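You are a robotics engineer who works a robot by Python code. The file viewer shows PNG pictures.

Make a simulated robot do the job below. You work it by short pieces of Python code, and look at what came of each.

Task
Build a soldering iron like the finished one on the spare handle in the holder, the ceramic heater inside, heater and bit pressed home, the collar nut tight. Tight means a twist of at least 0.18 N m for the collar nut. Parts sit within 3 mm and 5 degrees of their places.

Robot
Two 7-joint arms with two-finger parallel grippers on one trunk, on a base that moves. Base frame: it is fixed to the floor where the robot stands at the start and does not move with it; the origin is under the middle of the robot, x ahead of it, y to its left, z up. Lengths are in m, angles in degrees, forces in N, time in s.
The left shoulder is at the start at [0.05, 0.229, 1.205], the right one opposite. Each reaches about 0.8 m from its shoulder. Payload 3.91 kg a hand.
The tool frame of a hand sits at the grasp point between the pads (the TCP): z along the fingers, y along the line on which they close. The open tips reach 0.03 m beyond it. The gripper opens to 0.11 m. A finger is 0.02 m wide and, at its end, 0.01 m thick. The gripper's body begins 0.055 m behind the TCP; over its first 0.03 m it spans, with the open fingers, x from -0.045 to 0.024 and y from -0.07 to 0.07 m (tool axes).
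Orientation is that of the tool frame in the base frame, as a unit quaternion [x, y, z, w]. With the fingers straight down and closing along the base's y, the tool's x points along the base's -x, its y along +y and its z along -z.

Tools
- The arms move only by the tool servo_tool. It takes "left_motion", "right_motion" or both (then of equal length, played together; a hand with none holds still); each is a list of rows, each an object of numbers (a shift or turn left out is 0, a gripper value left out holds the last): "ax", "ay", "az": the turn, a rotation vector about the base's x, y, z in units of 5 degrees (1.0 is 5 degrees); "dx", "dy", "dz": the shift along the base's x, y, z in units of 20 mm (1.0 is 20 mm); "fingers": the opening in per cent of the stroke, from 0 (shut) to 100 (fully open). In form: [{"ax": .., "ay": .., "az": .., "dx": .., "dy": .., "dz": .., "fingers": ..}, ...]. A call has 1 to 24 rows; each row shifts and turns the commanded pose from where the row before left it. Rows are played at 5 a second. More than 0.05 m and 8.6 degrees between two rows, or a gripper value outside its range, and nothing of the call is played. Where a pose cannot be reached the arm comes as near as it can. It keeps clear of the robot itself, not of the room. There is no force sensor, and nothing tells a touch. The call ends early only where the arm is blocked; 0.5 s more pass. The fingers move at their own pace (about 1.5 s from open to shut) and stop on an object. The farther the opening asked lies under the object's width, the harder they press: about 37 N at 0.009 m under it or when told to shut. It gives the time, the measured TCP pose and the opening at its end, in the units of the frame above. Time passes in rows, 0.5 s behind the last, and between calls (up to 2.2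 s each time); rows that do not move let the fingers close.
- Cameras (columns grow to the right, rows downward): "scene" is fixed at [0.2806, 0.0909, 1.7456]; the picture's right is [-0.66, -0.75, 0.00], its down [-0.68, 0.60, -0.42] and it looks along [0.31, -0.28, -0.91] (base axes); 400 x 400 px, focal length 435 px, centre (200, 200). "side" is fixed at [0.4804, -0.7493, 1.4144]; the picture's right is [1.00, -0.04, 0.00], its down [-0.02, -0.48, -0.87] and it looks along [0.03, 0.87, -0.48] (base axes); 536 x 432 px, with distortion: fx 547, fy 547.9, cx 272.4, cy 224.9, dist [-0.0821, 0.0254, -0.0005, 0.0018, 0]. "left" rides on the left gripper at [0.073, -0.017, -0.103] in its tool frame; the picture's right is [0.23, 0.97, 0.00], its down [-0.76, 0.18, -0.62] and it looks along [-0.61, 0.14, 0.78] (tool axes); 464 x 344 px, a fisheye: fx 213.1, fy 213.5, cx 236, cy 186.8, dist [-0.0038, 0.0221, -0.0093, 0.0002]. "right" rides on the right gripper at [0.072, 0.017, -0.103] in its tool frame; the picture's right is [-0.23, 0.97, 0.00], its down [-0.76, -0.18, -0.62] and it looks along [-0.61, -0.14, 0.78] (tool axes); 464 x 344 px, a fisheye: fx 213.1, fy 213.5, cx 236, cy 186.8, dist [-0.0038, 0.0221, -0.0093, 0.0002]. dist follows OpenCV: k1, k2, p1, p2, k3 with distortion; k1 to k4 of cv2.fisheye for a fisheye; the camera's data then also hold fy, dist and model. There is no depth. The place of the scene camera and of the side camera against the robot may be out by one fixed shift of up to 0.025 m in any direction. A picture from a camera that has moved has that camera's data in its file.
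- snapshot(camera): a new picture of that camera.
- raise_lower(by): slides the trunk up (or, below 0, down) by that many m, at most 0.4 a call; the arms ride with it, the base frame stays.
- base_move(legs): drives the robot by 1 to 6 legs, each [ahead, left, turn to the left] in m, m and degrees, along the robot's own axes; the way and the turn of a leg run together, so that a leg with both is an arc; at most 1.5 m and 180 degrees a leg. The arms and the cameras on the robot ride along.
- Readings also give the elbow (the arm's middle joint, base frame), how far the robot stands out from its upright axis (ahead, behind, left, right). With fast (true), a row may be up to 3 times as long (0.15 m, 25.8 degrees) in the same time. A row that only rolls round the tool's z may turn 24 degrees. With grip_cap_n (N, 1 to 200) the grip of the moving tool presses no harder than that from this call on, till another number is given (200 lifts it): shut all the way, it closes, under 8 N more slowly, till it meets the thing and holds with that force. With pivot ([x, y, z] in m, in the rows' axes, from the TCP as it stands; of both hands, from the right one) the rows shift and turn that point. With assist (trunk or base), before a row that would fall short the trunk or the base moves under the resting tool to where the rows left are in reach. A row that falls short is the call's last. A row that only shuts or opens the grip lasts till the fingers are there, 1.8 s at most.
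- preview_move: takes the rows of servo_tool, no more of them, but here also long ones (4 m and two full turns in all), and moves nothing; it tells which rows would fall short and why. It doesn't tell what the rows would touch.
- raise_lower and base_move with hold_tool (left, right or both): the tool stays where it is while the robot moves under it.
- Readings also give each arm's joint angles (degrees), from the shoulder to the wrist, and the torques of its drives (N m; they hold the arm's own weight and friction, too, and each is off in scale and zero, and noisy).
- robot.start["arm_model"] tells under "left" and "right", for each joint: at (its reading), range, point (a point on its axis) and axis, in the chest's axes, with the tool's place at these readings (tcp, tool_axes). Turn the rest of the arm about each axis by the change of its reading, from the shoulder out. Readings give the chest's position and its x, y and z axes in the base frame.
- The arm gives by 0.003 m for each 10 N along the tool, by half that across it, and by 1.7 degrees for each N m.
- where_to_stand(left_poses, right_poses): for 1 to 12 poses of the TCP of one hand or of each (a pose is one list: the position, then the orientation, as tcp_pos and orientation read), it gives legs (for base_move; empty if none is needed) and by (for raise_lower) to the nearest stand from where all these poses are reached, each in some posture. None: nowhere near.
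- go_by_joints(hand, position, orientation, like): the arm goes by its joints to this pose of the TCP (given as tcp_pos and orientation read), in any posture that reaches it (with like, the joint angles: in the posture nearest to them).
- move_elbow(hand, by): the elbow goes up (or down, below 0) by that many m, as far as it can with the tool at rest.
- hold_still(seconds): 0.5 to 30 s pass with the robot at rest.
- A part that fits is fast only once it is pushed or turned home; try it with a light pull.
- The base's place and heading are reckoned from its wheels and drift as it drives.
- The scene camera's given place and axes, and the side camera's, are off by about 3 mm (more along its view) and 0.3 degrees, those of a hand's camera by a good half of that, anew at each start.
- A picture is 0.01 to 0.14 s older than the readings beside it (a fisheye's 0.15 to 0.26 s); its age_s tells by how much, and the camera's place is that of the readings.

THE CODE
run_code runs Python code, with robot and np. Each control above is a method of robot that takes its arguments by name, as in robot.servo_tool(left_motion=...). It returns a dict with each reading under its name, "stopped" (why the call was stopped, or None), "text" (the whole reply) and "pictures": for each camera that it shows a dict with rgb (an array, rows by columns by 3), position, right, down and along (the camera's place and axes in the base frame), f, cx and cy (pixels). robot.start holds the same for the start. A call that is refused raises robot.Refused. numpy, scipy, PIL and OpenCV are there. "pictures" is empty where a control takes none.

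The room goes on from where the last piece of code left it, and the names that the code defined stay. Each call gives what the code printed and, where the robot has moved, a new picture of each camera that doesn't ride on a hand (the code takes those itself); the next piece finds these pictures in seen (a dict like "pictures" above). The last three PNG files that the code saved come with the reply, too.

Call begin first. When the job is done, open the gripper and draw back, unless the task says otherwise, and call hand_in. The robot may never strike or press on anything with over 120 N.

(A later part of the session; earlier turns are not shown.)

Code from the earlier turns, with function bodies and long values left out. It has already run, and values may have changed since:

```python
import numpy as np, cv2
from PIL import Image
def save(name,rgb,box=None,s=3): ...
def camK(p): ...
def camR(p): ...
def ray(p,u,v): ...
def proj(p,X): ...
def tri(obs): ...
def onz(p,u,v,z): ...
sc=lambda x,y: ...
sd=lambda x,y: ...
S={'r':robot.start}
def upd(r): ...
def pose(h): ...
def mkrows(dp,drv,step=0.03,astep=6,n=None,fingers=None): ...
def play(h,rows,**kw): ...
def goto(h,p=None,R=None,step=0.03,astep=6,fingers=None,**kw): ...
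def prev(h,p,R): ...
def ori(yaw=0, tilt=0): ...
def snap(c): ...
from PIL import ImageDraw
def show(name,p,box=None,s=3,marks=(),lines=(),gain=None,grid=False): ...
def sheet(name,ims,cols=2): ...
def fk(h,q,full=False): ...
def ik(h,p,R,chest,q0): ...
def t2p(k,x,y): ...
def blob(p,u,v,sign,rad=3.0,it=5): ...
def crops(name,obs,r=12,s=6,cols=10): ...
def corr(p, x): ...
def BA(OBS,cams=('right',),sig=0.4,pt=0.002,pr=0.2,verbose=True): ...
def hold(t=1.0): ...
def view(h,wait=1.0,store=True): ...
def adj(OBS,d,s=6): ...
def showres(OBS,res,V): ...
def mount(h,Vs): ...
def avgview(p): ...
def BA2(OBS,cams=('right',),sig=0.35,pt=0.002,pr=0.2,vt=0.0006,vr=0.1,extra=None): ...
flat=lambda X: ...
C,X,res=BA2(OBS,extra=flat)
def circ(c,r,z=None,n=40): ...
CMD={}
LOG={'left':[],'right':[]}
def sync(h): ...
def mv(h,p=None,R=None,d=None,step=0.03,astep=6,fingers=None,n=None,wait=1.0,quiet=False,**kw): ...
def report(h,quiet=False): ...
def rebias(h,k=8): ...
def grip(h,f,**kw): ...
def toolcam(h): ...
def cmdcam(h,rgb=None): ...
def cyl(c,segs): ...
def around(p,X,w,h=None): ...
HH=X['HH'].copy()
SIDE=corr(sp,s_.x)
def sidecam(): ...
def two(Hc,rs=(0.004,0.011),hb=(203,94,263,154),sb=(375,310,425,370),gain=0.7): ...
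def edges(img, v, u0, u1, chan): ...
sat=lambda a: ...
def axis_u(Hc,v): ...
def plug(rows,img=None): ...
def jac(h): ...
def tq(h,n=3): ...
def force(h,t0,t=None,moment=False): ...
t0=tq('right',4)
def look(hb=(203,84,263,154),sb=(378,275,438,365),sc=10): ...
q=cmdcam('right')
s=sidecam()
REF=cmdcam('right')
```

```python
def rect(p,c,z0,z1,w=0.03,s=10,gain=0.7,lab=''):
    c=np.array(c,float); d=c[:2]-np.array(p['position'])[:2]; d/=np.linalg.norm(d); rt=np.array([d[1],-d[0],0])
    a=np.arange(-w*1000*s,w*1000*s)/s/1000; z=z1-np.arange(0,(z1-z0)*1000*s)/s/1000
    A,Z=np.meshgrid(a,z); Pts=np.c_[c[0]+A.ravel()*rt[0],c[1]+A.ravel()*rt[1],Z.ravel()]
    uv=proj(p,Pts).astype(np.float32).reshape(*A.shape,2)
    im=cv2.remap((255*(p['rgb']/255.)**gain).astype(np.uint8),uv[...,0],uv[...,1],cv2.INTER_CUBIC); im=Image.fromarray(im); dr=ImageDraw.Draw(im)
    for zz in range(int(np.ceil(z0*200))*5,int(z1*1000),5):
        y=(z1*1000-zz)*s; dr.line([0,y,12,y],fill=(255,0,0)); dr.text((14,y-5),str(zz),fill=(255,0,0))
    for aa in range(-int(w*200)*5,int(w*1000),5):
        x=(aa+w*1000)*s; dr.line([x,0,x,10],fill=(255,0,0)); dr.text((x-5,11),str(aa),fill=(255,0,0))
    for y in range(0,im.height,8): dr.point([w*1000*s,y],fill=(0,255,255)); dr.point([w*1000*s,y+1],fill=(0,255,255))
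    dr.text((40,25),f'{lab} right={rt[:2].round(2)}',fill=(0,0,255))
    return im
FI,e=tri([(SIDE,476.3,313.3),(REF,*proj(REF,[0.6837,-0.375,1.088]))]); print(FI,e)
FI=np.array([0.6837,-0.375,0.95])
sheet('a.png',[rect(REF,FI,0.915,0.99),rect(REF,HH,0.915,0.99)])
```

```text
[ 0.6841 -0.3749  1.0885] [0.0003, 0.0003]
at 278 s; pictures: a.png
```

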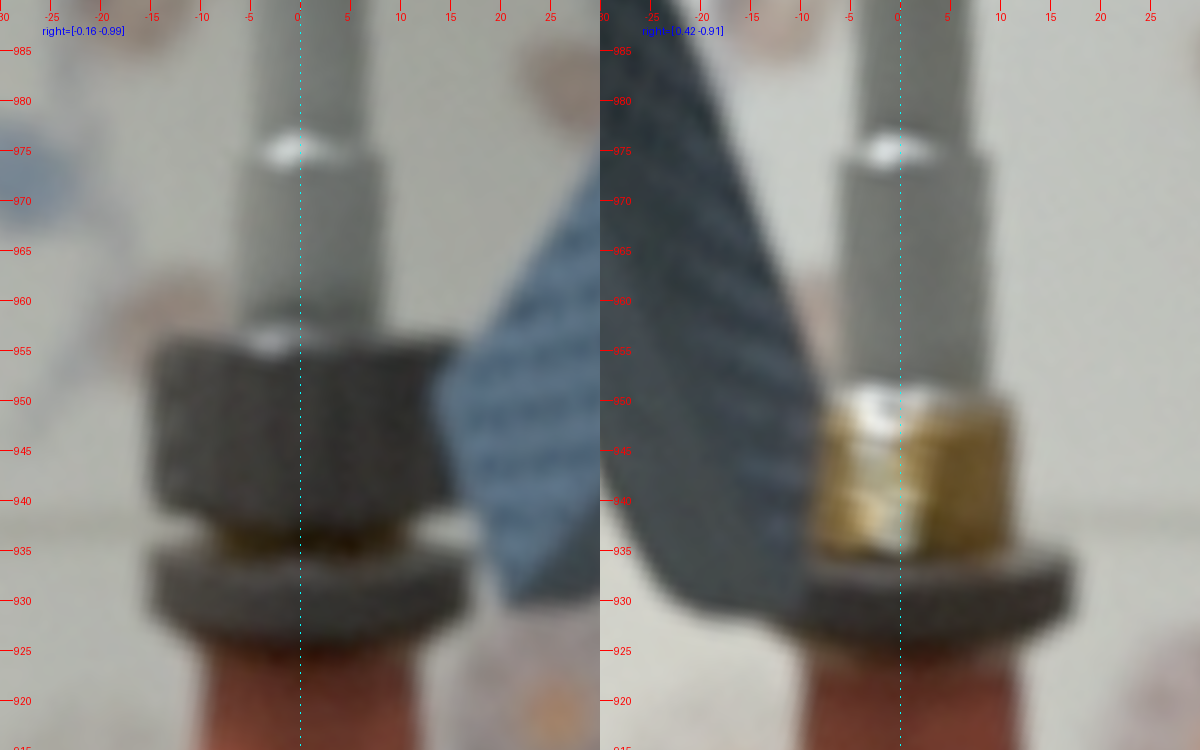

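```python
ZC=0.024
def gp(G,yaw,tilt=45):
    R=ori(yaw,tilt); return np.array(G,float)-R.apply([0,0,ZC]),R
chest=np.array(S['r']['chest position']); q=np.array(S['r']['right_joint angles'],float)
for yw in range(30,-121,-15):
    p,R=gp([HH[0],HH[1],0.955],yw); q,e=ik('right',p,R,chest,q); pts=fk('right',q,True)[2]
    print(yw,round(e),q.round(0),(pts[3]+chest).round(2),(pts[5]+chest).round(2))
mv('right',[0.55,-0.33,1.0],ori(5,45),step=0.02)
NT=X['NT'].copy()
p,R=gp([NT[0],NT[1],0.8595],0); print(prev('right',p,R))
mv('right',[0.53,NT[1],0.97],R,fingers=50)
mv('right',p-R.apply([0,0,0.04]),R,step=0.015)
q=cmdcam('right')
show('a.png',q,(160,70,310,200),7,grid=True,gain=0.7,lines=cyl(NT,[(0.016,0.8635),(0.016,0.846)]))
print(S['r']['right_elbow'],S['r']['right_joint angles'])
```

```text
30 0 [  58.   54.  -70.  113. -132.   51. -147.] [ 0.34 -0.57  1.11] [ 0.53 -0.33  1.11]
15 0 [  55.   49.  -68.  116. -147.   65. -127.] [ 0.35 -0.55  1.09] [ 0.51 -0.3   1.11]
0 0 [  55.   42.  -68.  116. -156.   80. -113.] [ 0.37 -0.52  1.07] [ 0.51 -0.26  1.11]
-15 0 [  55.   35.  -68.  112. -161.   94. -101.] [ 0.39 -0.49  1.06] [ 0.51 -0.22  1.11]
-30 0 [  59.   28.  -72.  106. -161.  105.  -88.] [ 0.42 -0.46  1.07] [ 0.53 -0.18  1.11]
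-45 0 [  66.   22.  -78.   97. -155.  112.  -74.] [ 0.44 -0.43  1.09] [ 0.55 -0.15  1.11]
-60 0 [  79.   17.  -93.   87. -136.  112.  -54.] [ 0.47 -0.4   1.15] [ 0.58 -0.13  1.11]
-75 0 [  84.   11. -100.   75. -122.  112.  -43.] [ 0.48 -0.37  1.17] [ 0.62 -0.11  1.11]
-90 0 [  87.    4. -106.   61. -110.  112.  -36.] [ 0.48 -0.34  1.18] [ 0.66 -0.11  1.11]
-105 0 [  88.   -2. -113.   44.  -97.  112.  -32.] [ 0.48 -0.3   1.19] [ 0.7  -0.11  1.11]
-120 0 [  87.  -13. -135.   19.  -72.  112.  -34.] [ 0.47 -0.25  1.18] [ 0.73 -0.13  1.11]
right cmd [ 0.55 -0.33  1.  ] read-cmd mm [-2.   0.  -1.6] deg [ 0.17 -0.06  0.28] w 0.1097 tq [8.23, 3.63, 3.59, 1.01, -0.86, -0.52, 0.06]
every row is in reach
right cmd [ 0.53   -0.0073  0.97  ] read-cmd mm [-0.6 -2.5 -0.7] deg [ 0.02 -0.18  0.26] w 0.0544 tq [12.91, -0.44, 4.19, 0.21, -0.94, 0.01, 0.04]
right cmd [ 0.5282 -0.0073  0.9048] read-cmd mm [-1.4 -2.   0.4] deg [ 0.02 -0.18  0.26] w 0.0544 tq [12.99, -0.36, 4.06, 0.25, -0.88, 0.08, 0.05]
[0.4676, -0.2825, 1.1379] [78.6, -5.5, -112.6, 99.4, -147.4, 89.9, -63.1]
at 286 s; pictures: scene, side, a.png
```

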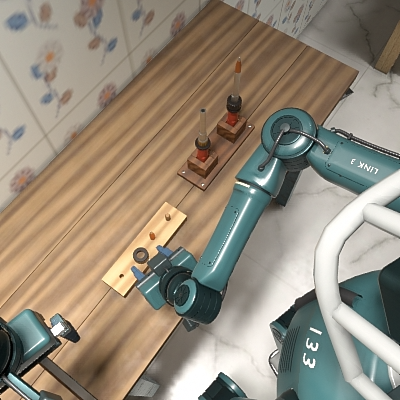

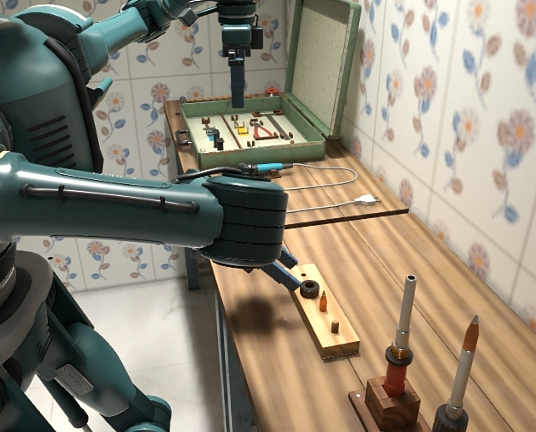

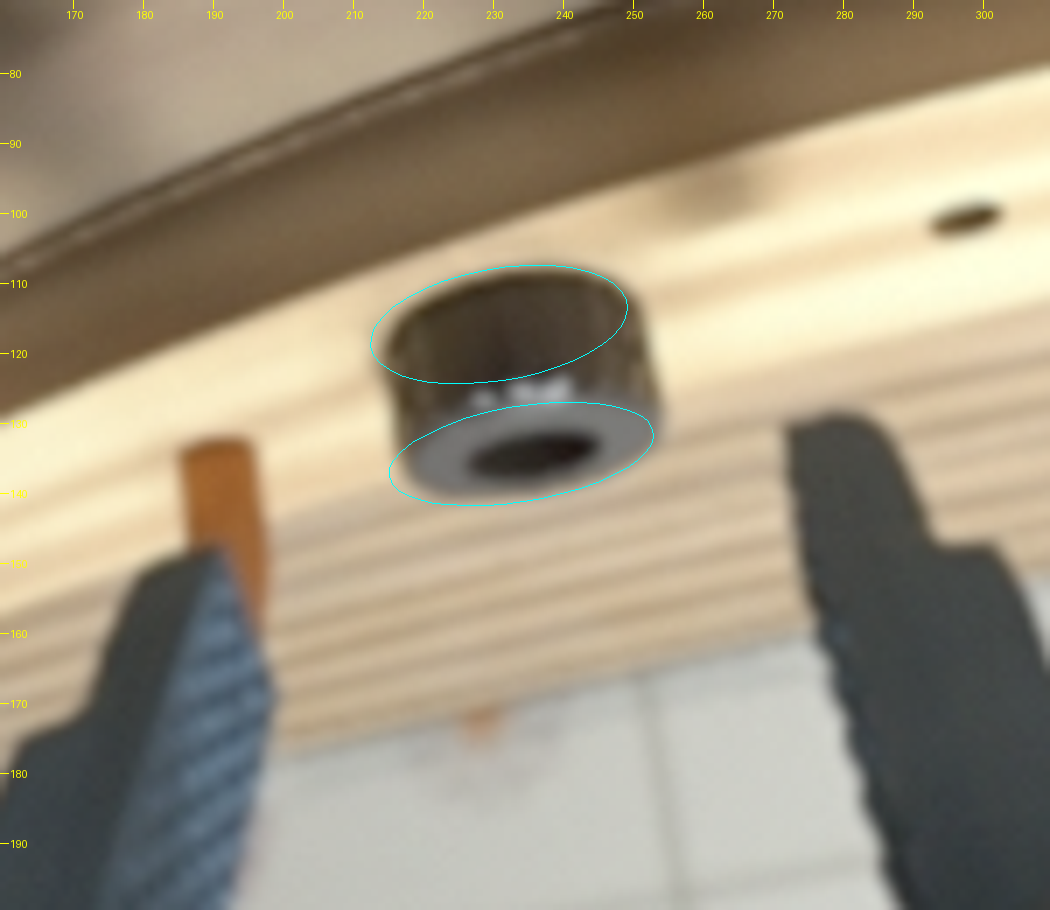

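```python
G=np.array([NT[0]+0.001,NT[1]+0.0014,0.860])
p,R=gp(G,0); t0=tq('right')
mv('right',p-R.apply([0,0,0.012]),R,step=0.008,fingers=43); t0=tq('right')
mv('right',p,R,step=0.003); print(force('right',t0).round(2))
q=cmdcam('right'); s=sidecam()
sheet('a.png',[show(None,q,(185,100,285,190),8,grid=True,gain=0.7,lines=cyl(G,[(0.016,0.8635),(0.016,0.846)])),show(None,s,(280,255,340,315),12,grid=True,gain=0.6)])
```

```text
right cmd [ 0.549  -0.0059  0.8855] read-cmd mm [-1.   0.3  1.3] deg [ 0.06 -0.18  0.15] w 0.0479 tq [13.22, -0.69, 3.96, 0.2, -0.87, 0.07, 0.06]
right cmd [ 0.5575 -0.0059  0.877 ] read-cmd mm [-2.  -0.2  1.7] deg [ 0.06 -0.18  0.15] w 0.0479 tq [13.58, -0.45, 3.96, 0.16, -0.91, 0.04, 0.06]
[ 0.28 -0.21  0.    0.04  0.03  0.05]
at 293 s; pictures: scene, side, a.png
```

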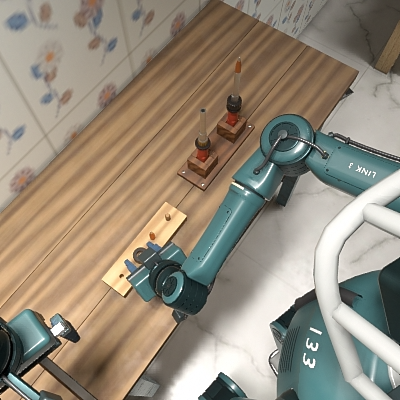

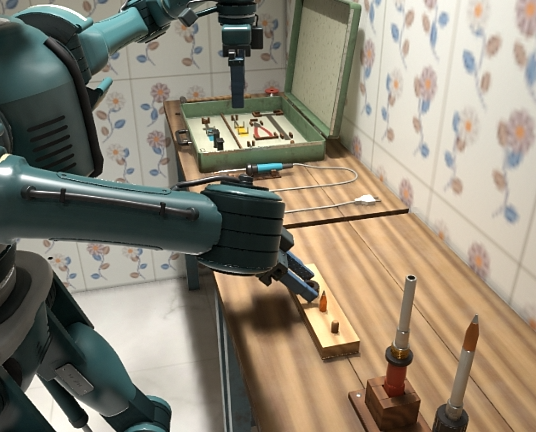

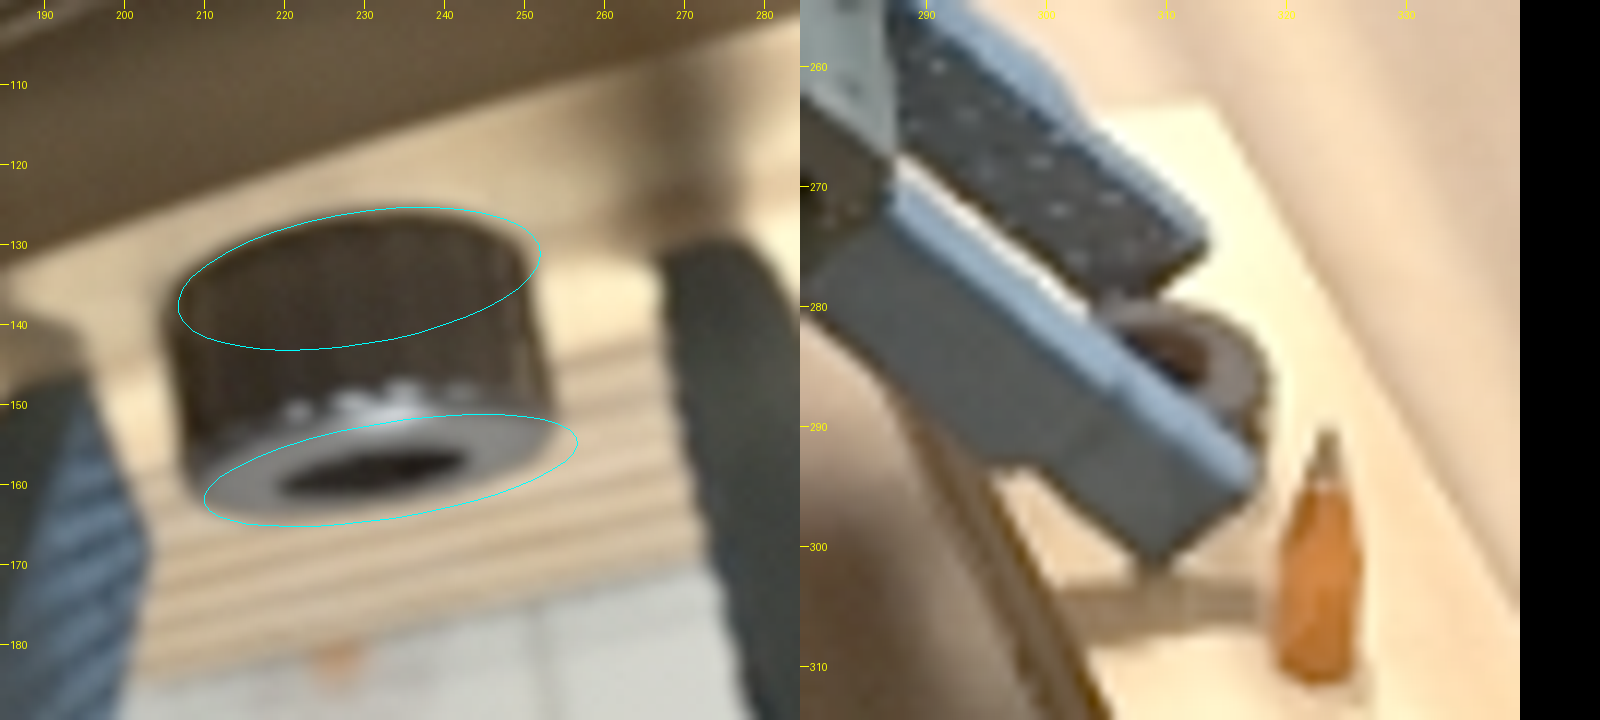

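```python
mv('right',d=[0,-0.0012,-0.0007]); print(force('right',t0).round(2))
grip('right',33,grip_cap_n=25); grip('right',0,grip_cap_n=25); print(force('right',t0).round(2))
mv('right',d=[0,0,0.01],step=0.003)
mv('right',d=[0,0,0.06],step=0.015)
q=cmdcam('right'); s=sidecam(); G=CMD['right'][0]+CMD['right'][1].apply([0,0,ZC])
sheet('a.png',[show(None,q,(185,100,285,190),8,grid=True,gain=0.7,lines=cyl(G,[(0.016,G[2]+0.004),(0.008,G[2]+0.004),(0.016,G[2]-0.0135)])),show(None,s,(280,215,340,275),12,grid=True,gain=0.6)])
```

```text
right cmd [ 0.5575 -0.0071  0.8763] read-cmd mm [-1.4  1.2  1.6] deg [ 0.06 -0.18  0.15] w 0.0479 tq [13.33, -0.89, 4.07, 0.18, -0.9, 0.06, 0.06]
[ 0.27  0.07  0.07  0.01  0.05 -0.  ]
width 0.0368
width 0.0313
[ 0.4  -0.01  0.08  0.    0.08  0.01]
right cmd [ 0.5575 -0.0071  0.8863] read-cmd mm [-0.4 -2.3  0.7] deg [ 0.06 -0.18  0.15] w 0.0313 tq [13.55, -0.82, 4.11, 0.24, -0.93, 0.05, 0.05]
right cmd [ 0.5575 -0.0071  0.9463] read-cmd mm [ 1.2  0.3 -0.7] deg [ 0.   -0.18  0.  ] w 0.0313 tq [13.58, -0.2, 4.24, -0.04, -0.95, 0.02, 0.05]
at 305 s; pictures: scene, side, a.png
```

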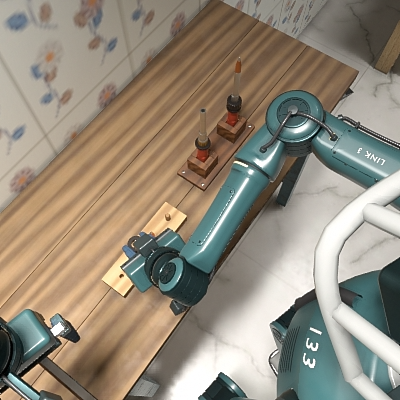

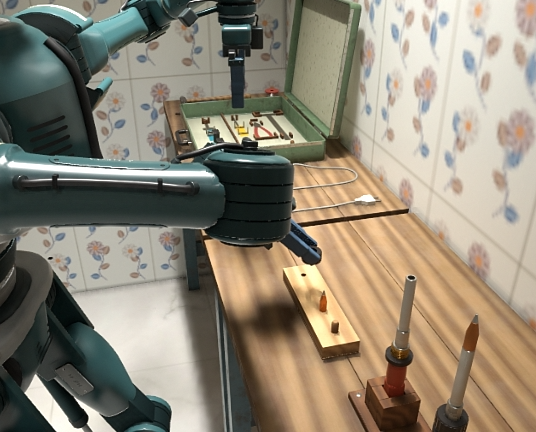

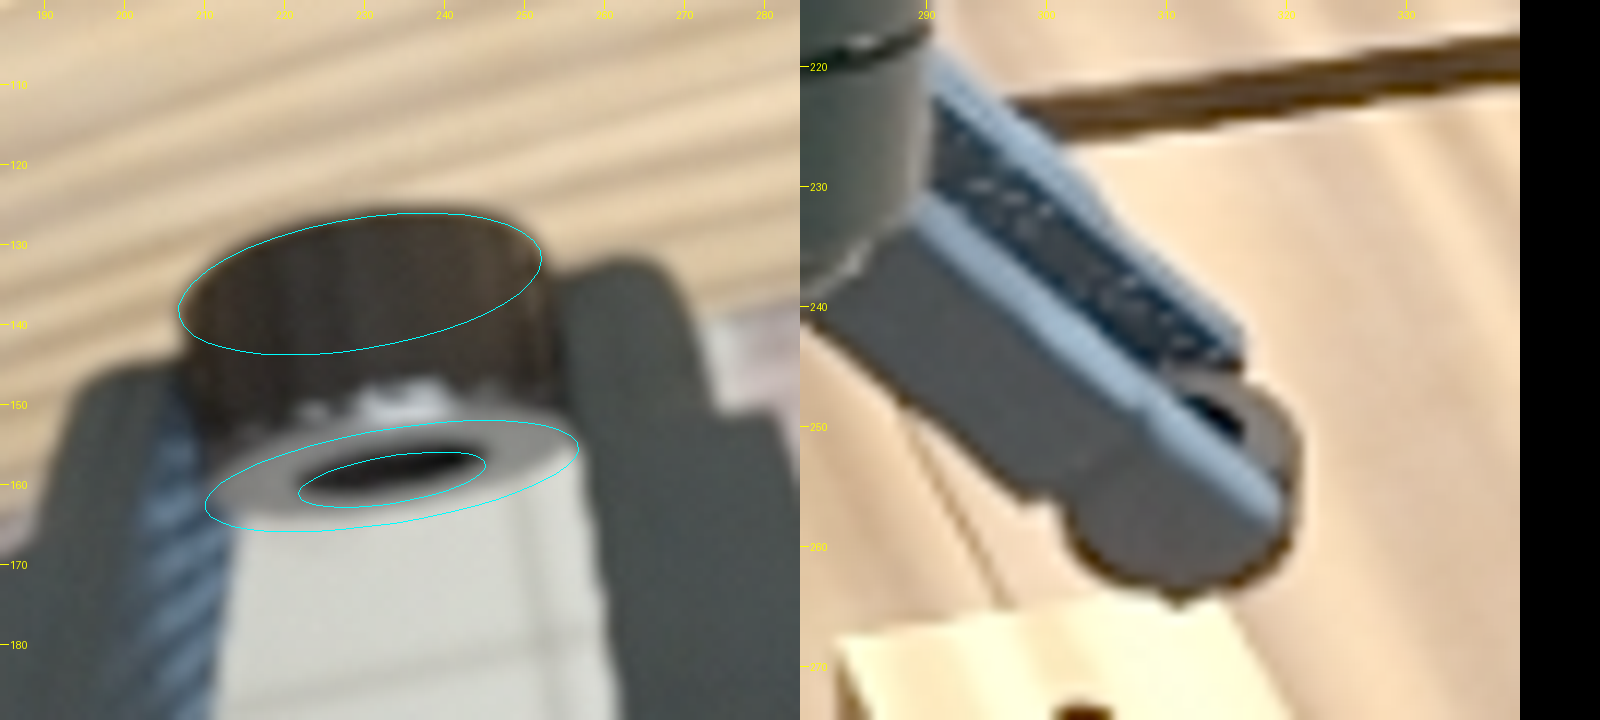

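```python
def Gc(): return CMD['right'][0]+CMD['right'][1].apply([0,0,ZC])
mv('right',*gp([0.58,-0.03,1.10],0))
mv('right',*gp([HH[0],HH[1],1.10],15))
mv('right',*gp([HH[0]+0.001,HH[1]+0.0005,1.072],15),step=0.007)
def look2(z0,z1,c=None,name='a.png',s=10):
    c=HH if c is None else c
    q=cmdcam('right'); sd=sidecam(); sheet(name,[rect(q,c,z0,z1,s=s,lab='hand'),rect(sd,c,z0,z1,s=s,lab='side',gain=0.6)]); return q,sd
q,s=look2(1.02,1.10)
print(S['r']['right_elbow'],S['r']['right_joint angles'])
```

```text
right cmd [ 0.563 -0.03   1.117] read-cmd mm [ 0.1 -0.4  1. ] deg [ 0.06 -0.18  0.15] w 0.0313 tq [13.67, 1.15, 4.44, -1.22, -0.98, -0.1, 0.03]
right cmd [ 0.6411 -0.2622  1.117 ] read-cmd mm [-1.8  1.   2.7] deg [-0.11 -0.08 -0.  ] w 0.0313 tq [12.8, -0.08, 4.67, -1.07, -0.79, -0.61, 0.05]
right cmd [ 0.6421 -0.2617  1.089 ] read-cmd mm [0.5 0.7 0.4] deg [-0.11 -0.08 -0.  ] w 0.0313 tq [13.18, 0.45, 4.61, -0.79, -0.77, -0.58, 0.05]
[0.3743, -0.5626, 1.2214] [94.4, 52.6, -91.7, 119.2, -124.8, 64.3, -119.5]
at 313 s; pictures: scene, side, a.png
```

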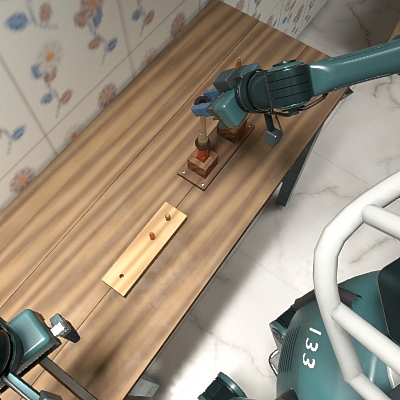

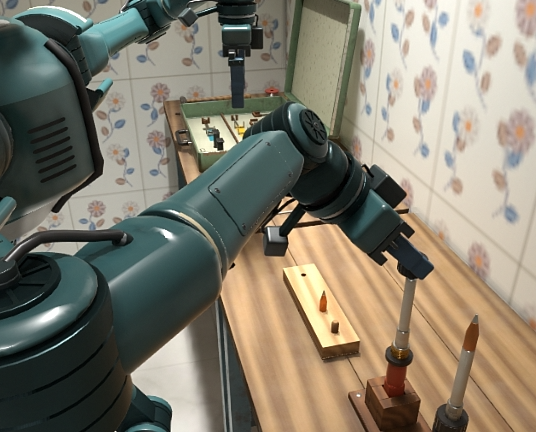

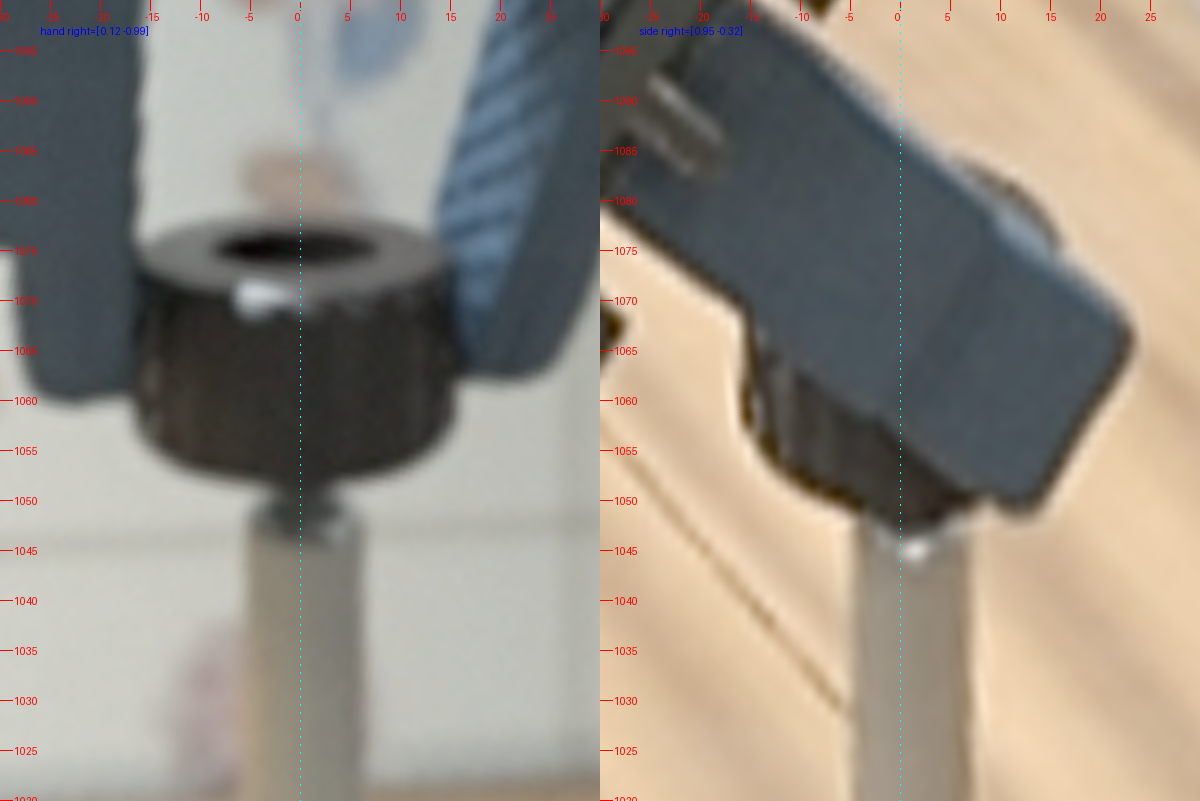

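```python
mv('right',d=[0.0007,-0.0011,-0.003],step=0.002); t0=tq('right',4)
while Gc()[2]>0.9965:
    dz=0.004 if Gc()[2]>1.04 else 0.008
    mv('right',d=[0,0,-min(dz,Gc()[2]-0.996)],step=0.002,quiet=True); w=force('right',t0,tq('right',2)); print(Gc()[2].round(4),LOG['right'][-1][:3].round(1),'   F',w.round(2))
    if abs(w[2])>3 or np.hypot(w[0],w[1])>3: break
q,s=look2(0.93,1.01)
```

```text
right cmd [ 0.6428 -0.2628  1.086 ] read-cmd mm [0.3 0.9 1.8] deg [-0.11 -0.08 -0.  ] w 0.0313 tq [13.04, 0.23, 4.67, -0.74, -0.78, -0.58, 0.04]
1.065 [-0.   0.7  0.5]    F [ 0.06 -0.02 -0.11  0.01 -0.02 -0.  ]
1.061 [-0.9  0.6  1.6]    F [-0.31 -0.09 -0.22  0.01 -0.08 -0.01]
1.057 [-0.5  0.7  1.1]    F [-0.24 -0.09  0.02  0.01 -0.04 -0.01]
1.053 [-0.3  0.   0.5]    F [-1.   -0.24  0.07  0.02 -0.12 -0.02]
1.049 [-0.3 -0.7 -0.4]    F [-0.96 -0.41  0.08  0.03 -0.09  0.  ]
1.045 [-0.4  1.2  1. ]    F [-0.88 -0.28  0.16  0.02 -0.11 -0.02]
1.041 [-0.2 -0.1  2. ]    F [-0.88 -0.37  0.03  0.04 -0.1   0.  ]
1.037 [-0.3  1.   1.9]    F [-1.24 -0.32  0.06  0.03 -0.18 -0.01]
1.029 [-1.2  0.6  1.7]    F [-1.55 -0.44  0.16  0.02 -0.18 -0.01]
1.021 [-2.  -0.9  2.4]    F [-1.93 -0.61  0.28  0.03 -0.21 -0.01]
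1.013 [-1.4  0.8  0.7]    F [-2.38 -0.66  0.29  0.05 -0.28 -0.02]
1.005 [-1.4  0.6  1.2]    F [-2.36 -0.69  0.46  0.05 -0.24 -0.01]
0.997 [-1.  -0.3  0.2]    F [-2.85 -0.96  0.75  0.07 -0.27 -0.  ]
at 347 s; pictures: scene, side, a.png
```

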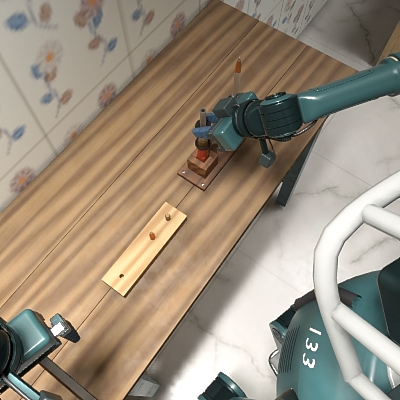

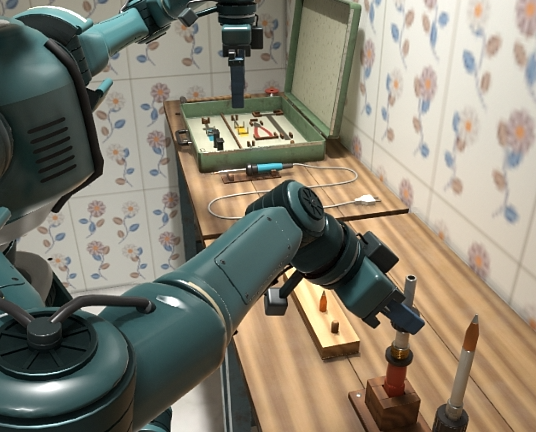

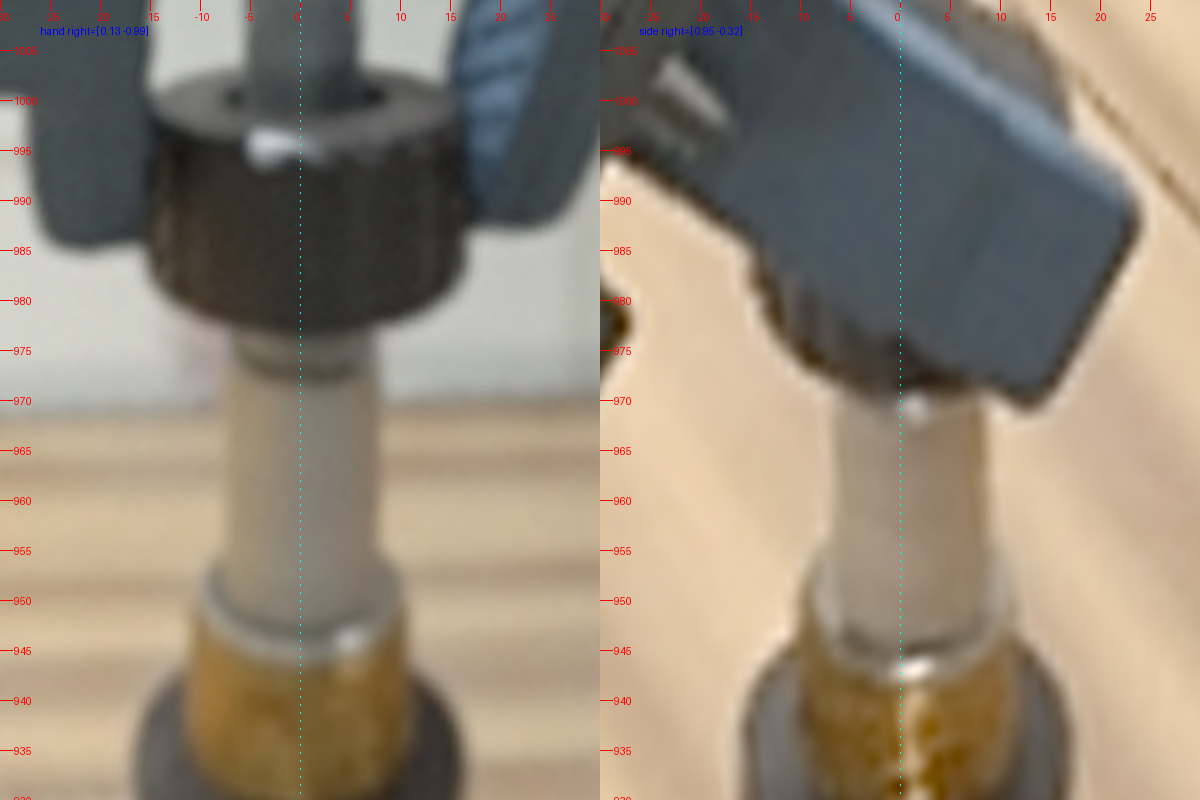

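```python
mv('right',d=[0,0.0004,-0.002],step=0.002); t0=tq('right',3); wprev=np.zeros(6)
while Gc()[2]>0.951:
    dz=0.003 if Gc()[2]>0.967 else 0.0015
    mv('right',d=[0,0,-dz],step=0.001,quiet=True); w=force('right',t0,tq('right',2)); print(Gc()[2].round(4),LOG['right'][-1][:3].round(1),'   F',w.round(2))
    if w[2]<-2.5 or np.hypot(*(w-wprev)[:2])>3: break
    wprev=w
q,s=look2(0.915,0.995)
```

```text
right cmd [ 0.6428 -0.2624  1.012 ] read-cmd mm [-0.9  0.1  0.6] deg [-0.11 -0.08 -0.  ] w 0.0313 tq [13.21, 0.84, 4.59, -0.13, -0.77, -0.54, 0.05]
0.992 [0.4 0.5 2.2]    F [-0.07 -0.25  0.02  0.03  0.    0.03]
0.989 [-1.1 -0.6  2.5]    F [-0.01 -0.01  0.11 -0.01  0.02  0.  ]
0.986 [-0.4  1.4  0.1]    F [-0.74 -0.37  0.2   0.03 -0.06  0.03]
0.983 [0.1 1.6 0.8]    F [-0.89 -0.24  0.16  0.02 -0.09 -0.  ]
0.98 [-0.6  1.1  1.8]    F [-0.48 -0.31  0.01  0.02 -0.06  0.01]
0.977 [-0.3  1.6  1. ]    F [-0.86 -0.32  0.08  0.01 -0.1  -0.01]
0.974 [-0.   0.9  1.9]    F [-0.79 -0.26  0.14  0.02 -0.07 -0.  ]
0.971 [-0.5 -1.5  1. ]    F [-0.98 -0.14  0.12  0.   -0.1  -0.  ]
0.968 [-1.2 -0.3  1. ]    F [-1.29 -0.29  0.24  0.01 -0.13 -0.02]
0.965 [-1.2 -0.1  0.2]    F [-1.08 -0.32  0.34  0.01 -0.09 -0.01]
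0.9635 [-0.9 -1.   2. ]    F [-1.4  -0.52  0.36  0.03 -0.12  0.  ]
0.962 [ 0.2 -0.7  0.9]    F [-1.35 -0.29  1.12  0.02 -0.26 -0.04]
0.9605 [-0.5 -0.3  2. ]    F [-1.44  0.12 -2.52  0.05  0.34  0.1 ]
at 380 s; pictures: scene, side, a.png
```

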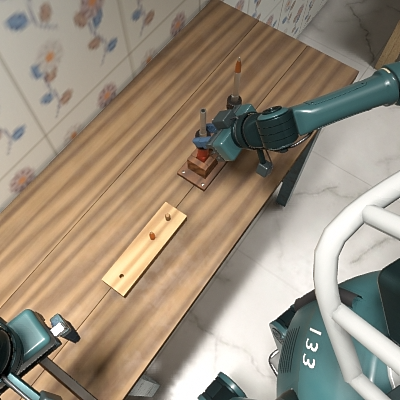

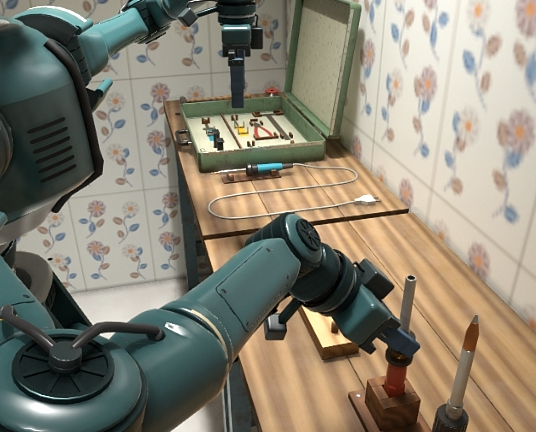

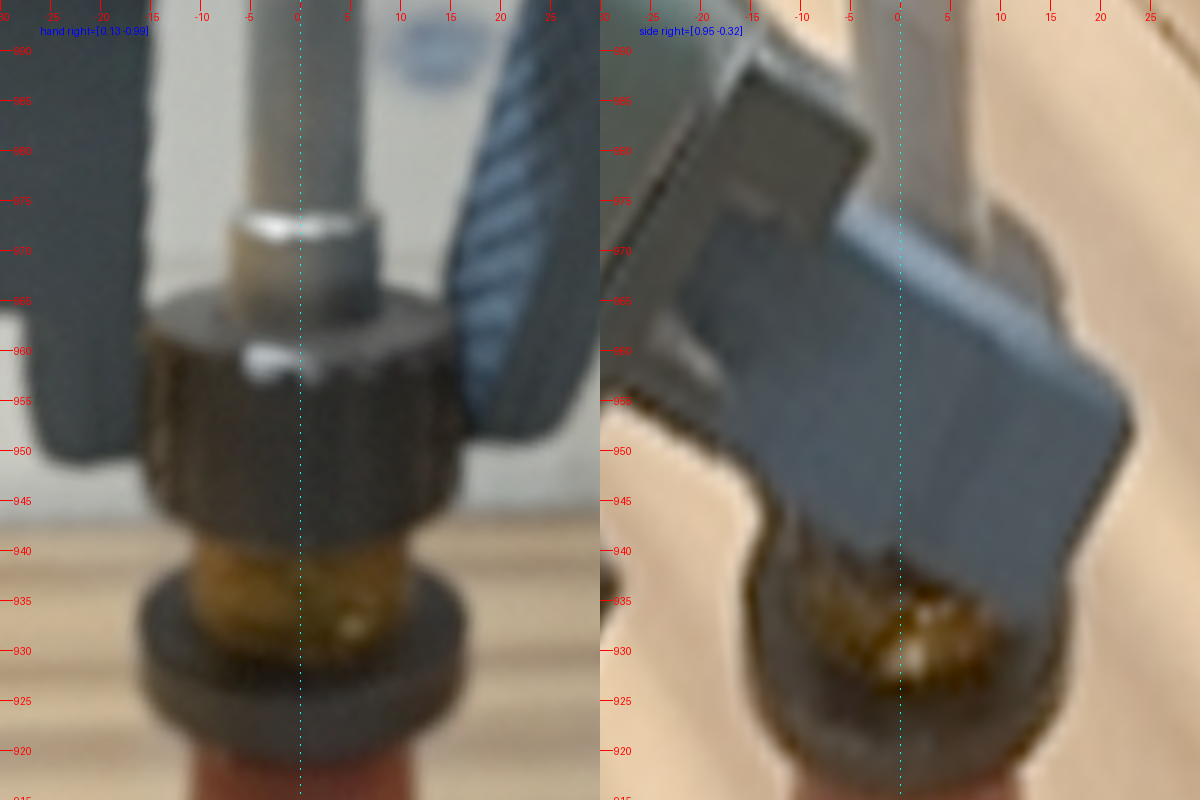

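```python
YAW=[15.0]
def arc_rows(G1,y1,da=5,fingers=None):
    G0=Gc(); y0=YAW[0]; n=max(1,int(np.ceil(abs(y1-y0)/da-1e-9))); rows=[]; p0,R0=CMD['right']
    for i in range(1,n+1):
        p,R=gp(G0+(np.array(G1)-G0)*i/n,y0+(y1-y0)*i/n); rows+=mkrows(p-p0,(R*R0.inv()).as_rotvec(),n=1,fingers=fingers); p0,R0=p,R
    return rows,(p0,R0)
def arc(y1,G1=None,dz=0,da=5,wait=1.0,fingers=None):
    G1=Gc() if G1 is None else np.array(G1,float)
    rows,c=arc_rows(G1+[0,0,dz],y1,da,fingers); r=play('right',rows); CMD['right']=c; YAW[0]=y1
    if r.get('stopped') or 'short' in r['text']: print(r['text'][:400])
    if wait: hold(wait)
    report('right',True); l=LOG['right'][-1]
    print('yaw',y1,'G',Gc(),'e',l[:3].round(1),l[3:].round(1),'tq',S['r']['right_joint torques'],'w',S['r']['right_gripper_width'])
print(robot.preview_move(right_motion=arc_rows(Gc(),-85)[0])['text'])
report('right')
for y in (0,-15,-30):
    arc(y,dz=-0.0002,da=3)
print(S['r']['right_joint angles'],S['r']['right_elbow'])
q,s=look2(0.915,0.995)
```

```text
every row is in reach
right cmd [ 0.6428 -0.2624  0.9775] read-cmd mm [-0.5 -0.3  2. ] deg [-0.17 -0.45 -0.05] w 0.0313 tq [10.82, 0.77, 3.31, 0.29, -0.02, -0.47, 0.07]
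yaw 0 G [ 0.6592 -0.258   0.9603] e [-1.4  0.   2.2] [ 0.1 -0.5  0.4] tq [11.24, 0.73, 3.35, 0.04, -0.17, -0.34, 0.09] w 0.0313
yaw -15 G [ 0.6592 -0.258   0.9601] e [-2.7 -0.5  2.4] [-0.3 -0.5 -0.1] tq [12.39, 0.21, 3.64, 0.58, -0.09, -0.44, 0.09] w 0.0313
yaw -30 G [ 0.6592 -0.258   0.9599] e [-1.2  0.3  2.7] [-0.2 -0.3 -0. ] tq [12.83, 0.35, 3.69, 0.43, 0.03, -0.29, 0.07] w 0.0313
[78.9, 30.4, -94.3, 106.9, -145.2, 97.7, -72.8] [0.442, -0.467, 1.1551]
at 387 s; pictures: scene, side, a.png
```

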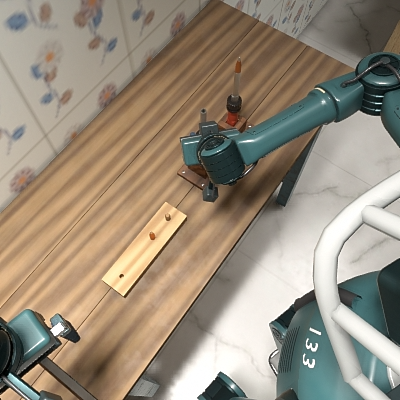

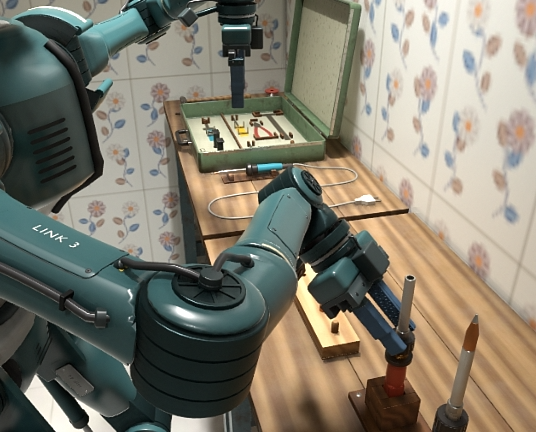

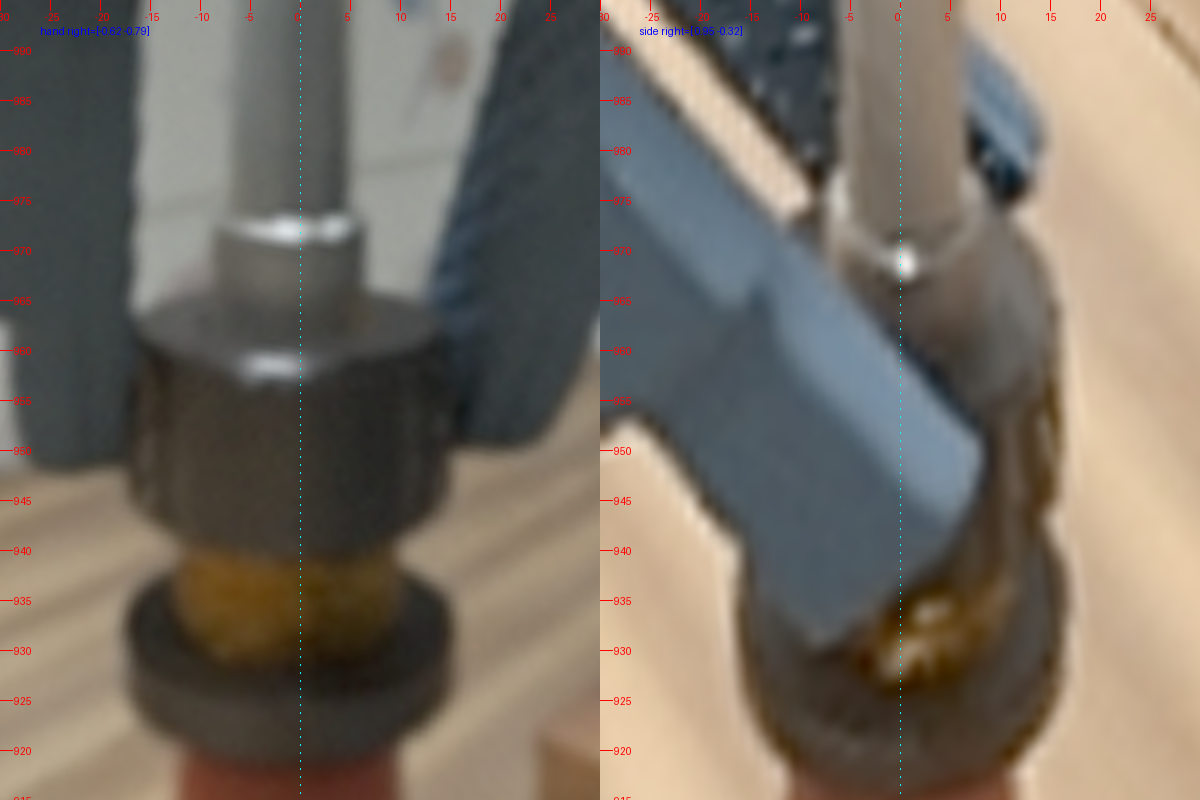

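```python
for y in (-50,-70,-85):
    arc(y,dz=-0.0002,da=3)
print(S['r']['right_joint angles'],S['r']['right_elbow'])
t1=tq('right')
q1,s1=look2(0.915,0.995,name='b.png')
grip('right',42); report('right'); t0=tq('right'); print(force('right',t0,t1,True).round(2))
q,s=look2(0.915,0.995)
```

```text
yaw -50 G [ 0.6592 -0.258   0.9597] e [-1.7  2.2  3.1] [-0.4 -0.2  0. ] tq [12.68, -0.64, 3.56, 0.13, 0.54, -0.85, 0.11] w 0.0313
yaw -70 G [ 0.6592 -0.258   0.9595] e [-2.9  0.2  2.6] [-0.2 -0.2  0.1] tq [14.59, 0.4, 3.15, -0.85, 0.03, -0.36, 0.08] w 0.0313
yaw -85 G [ 0.6592 -0.258   0.9593] e [-1.4  1.4  2.9] [-0.5  0.   0.2] tq [15.57, 0.48, 2.99, -1.29, -0.07, -0.38, 0.07] w 0.0313
[91.3, 4.7, -113.9, 65.6, -104.6, 106.5, -35.5] [0.4794, -0.3386, 1.2165]
width 0.0463
right cmd [ 0.6577 -0.2411  0.9763] read-cmd mm [-0.8 -0.5  1.3] deg [ 0.01 -0.37  0.24] w 0.0463 tq [17.78, 0.47, 3.14, -1.52, -0.55, 0.32, 0.03]
[ 1.14  1.25 -4.88  0.04  0.15 -0.18]
at 399 s; pictures: scene, side, b.png, a.png
```

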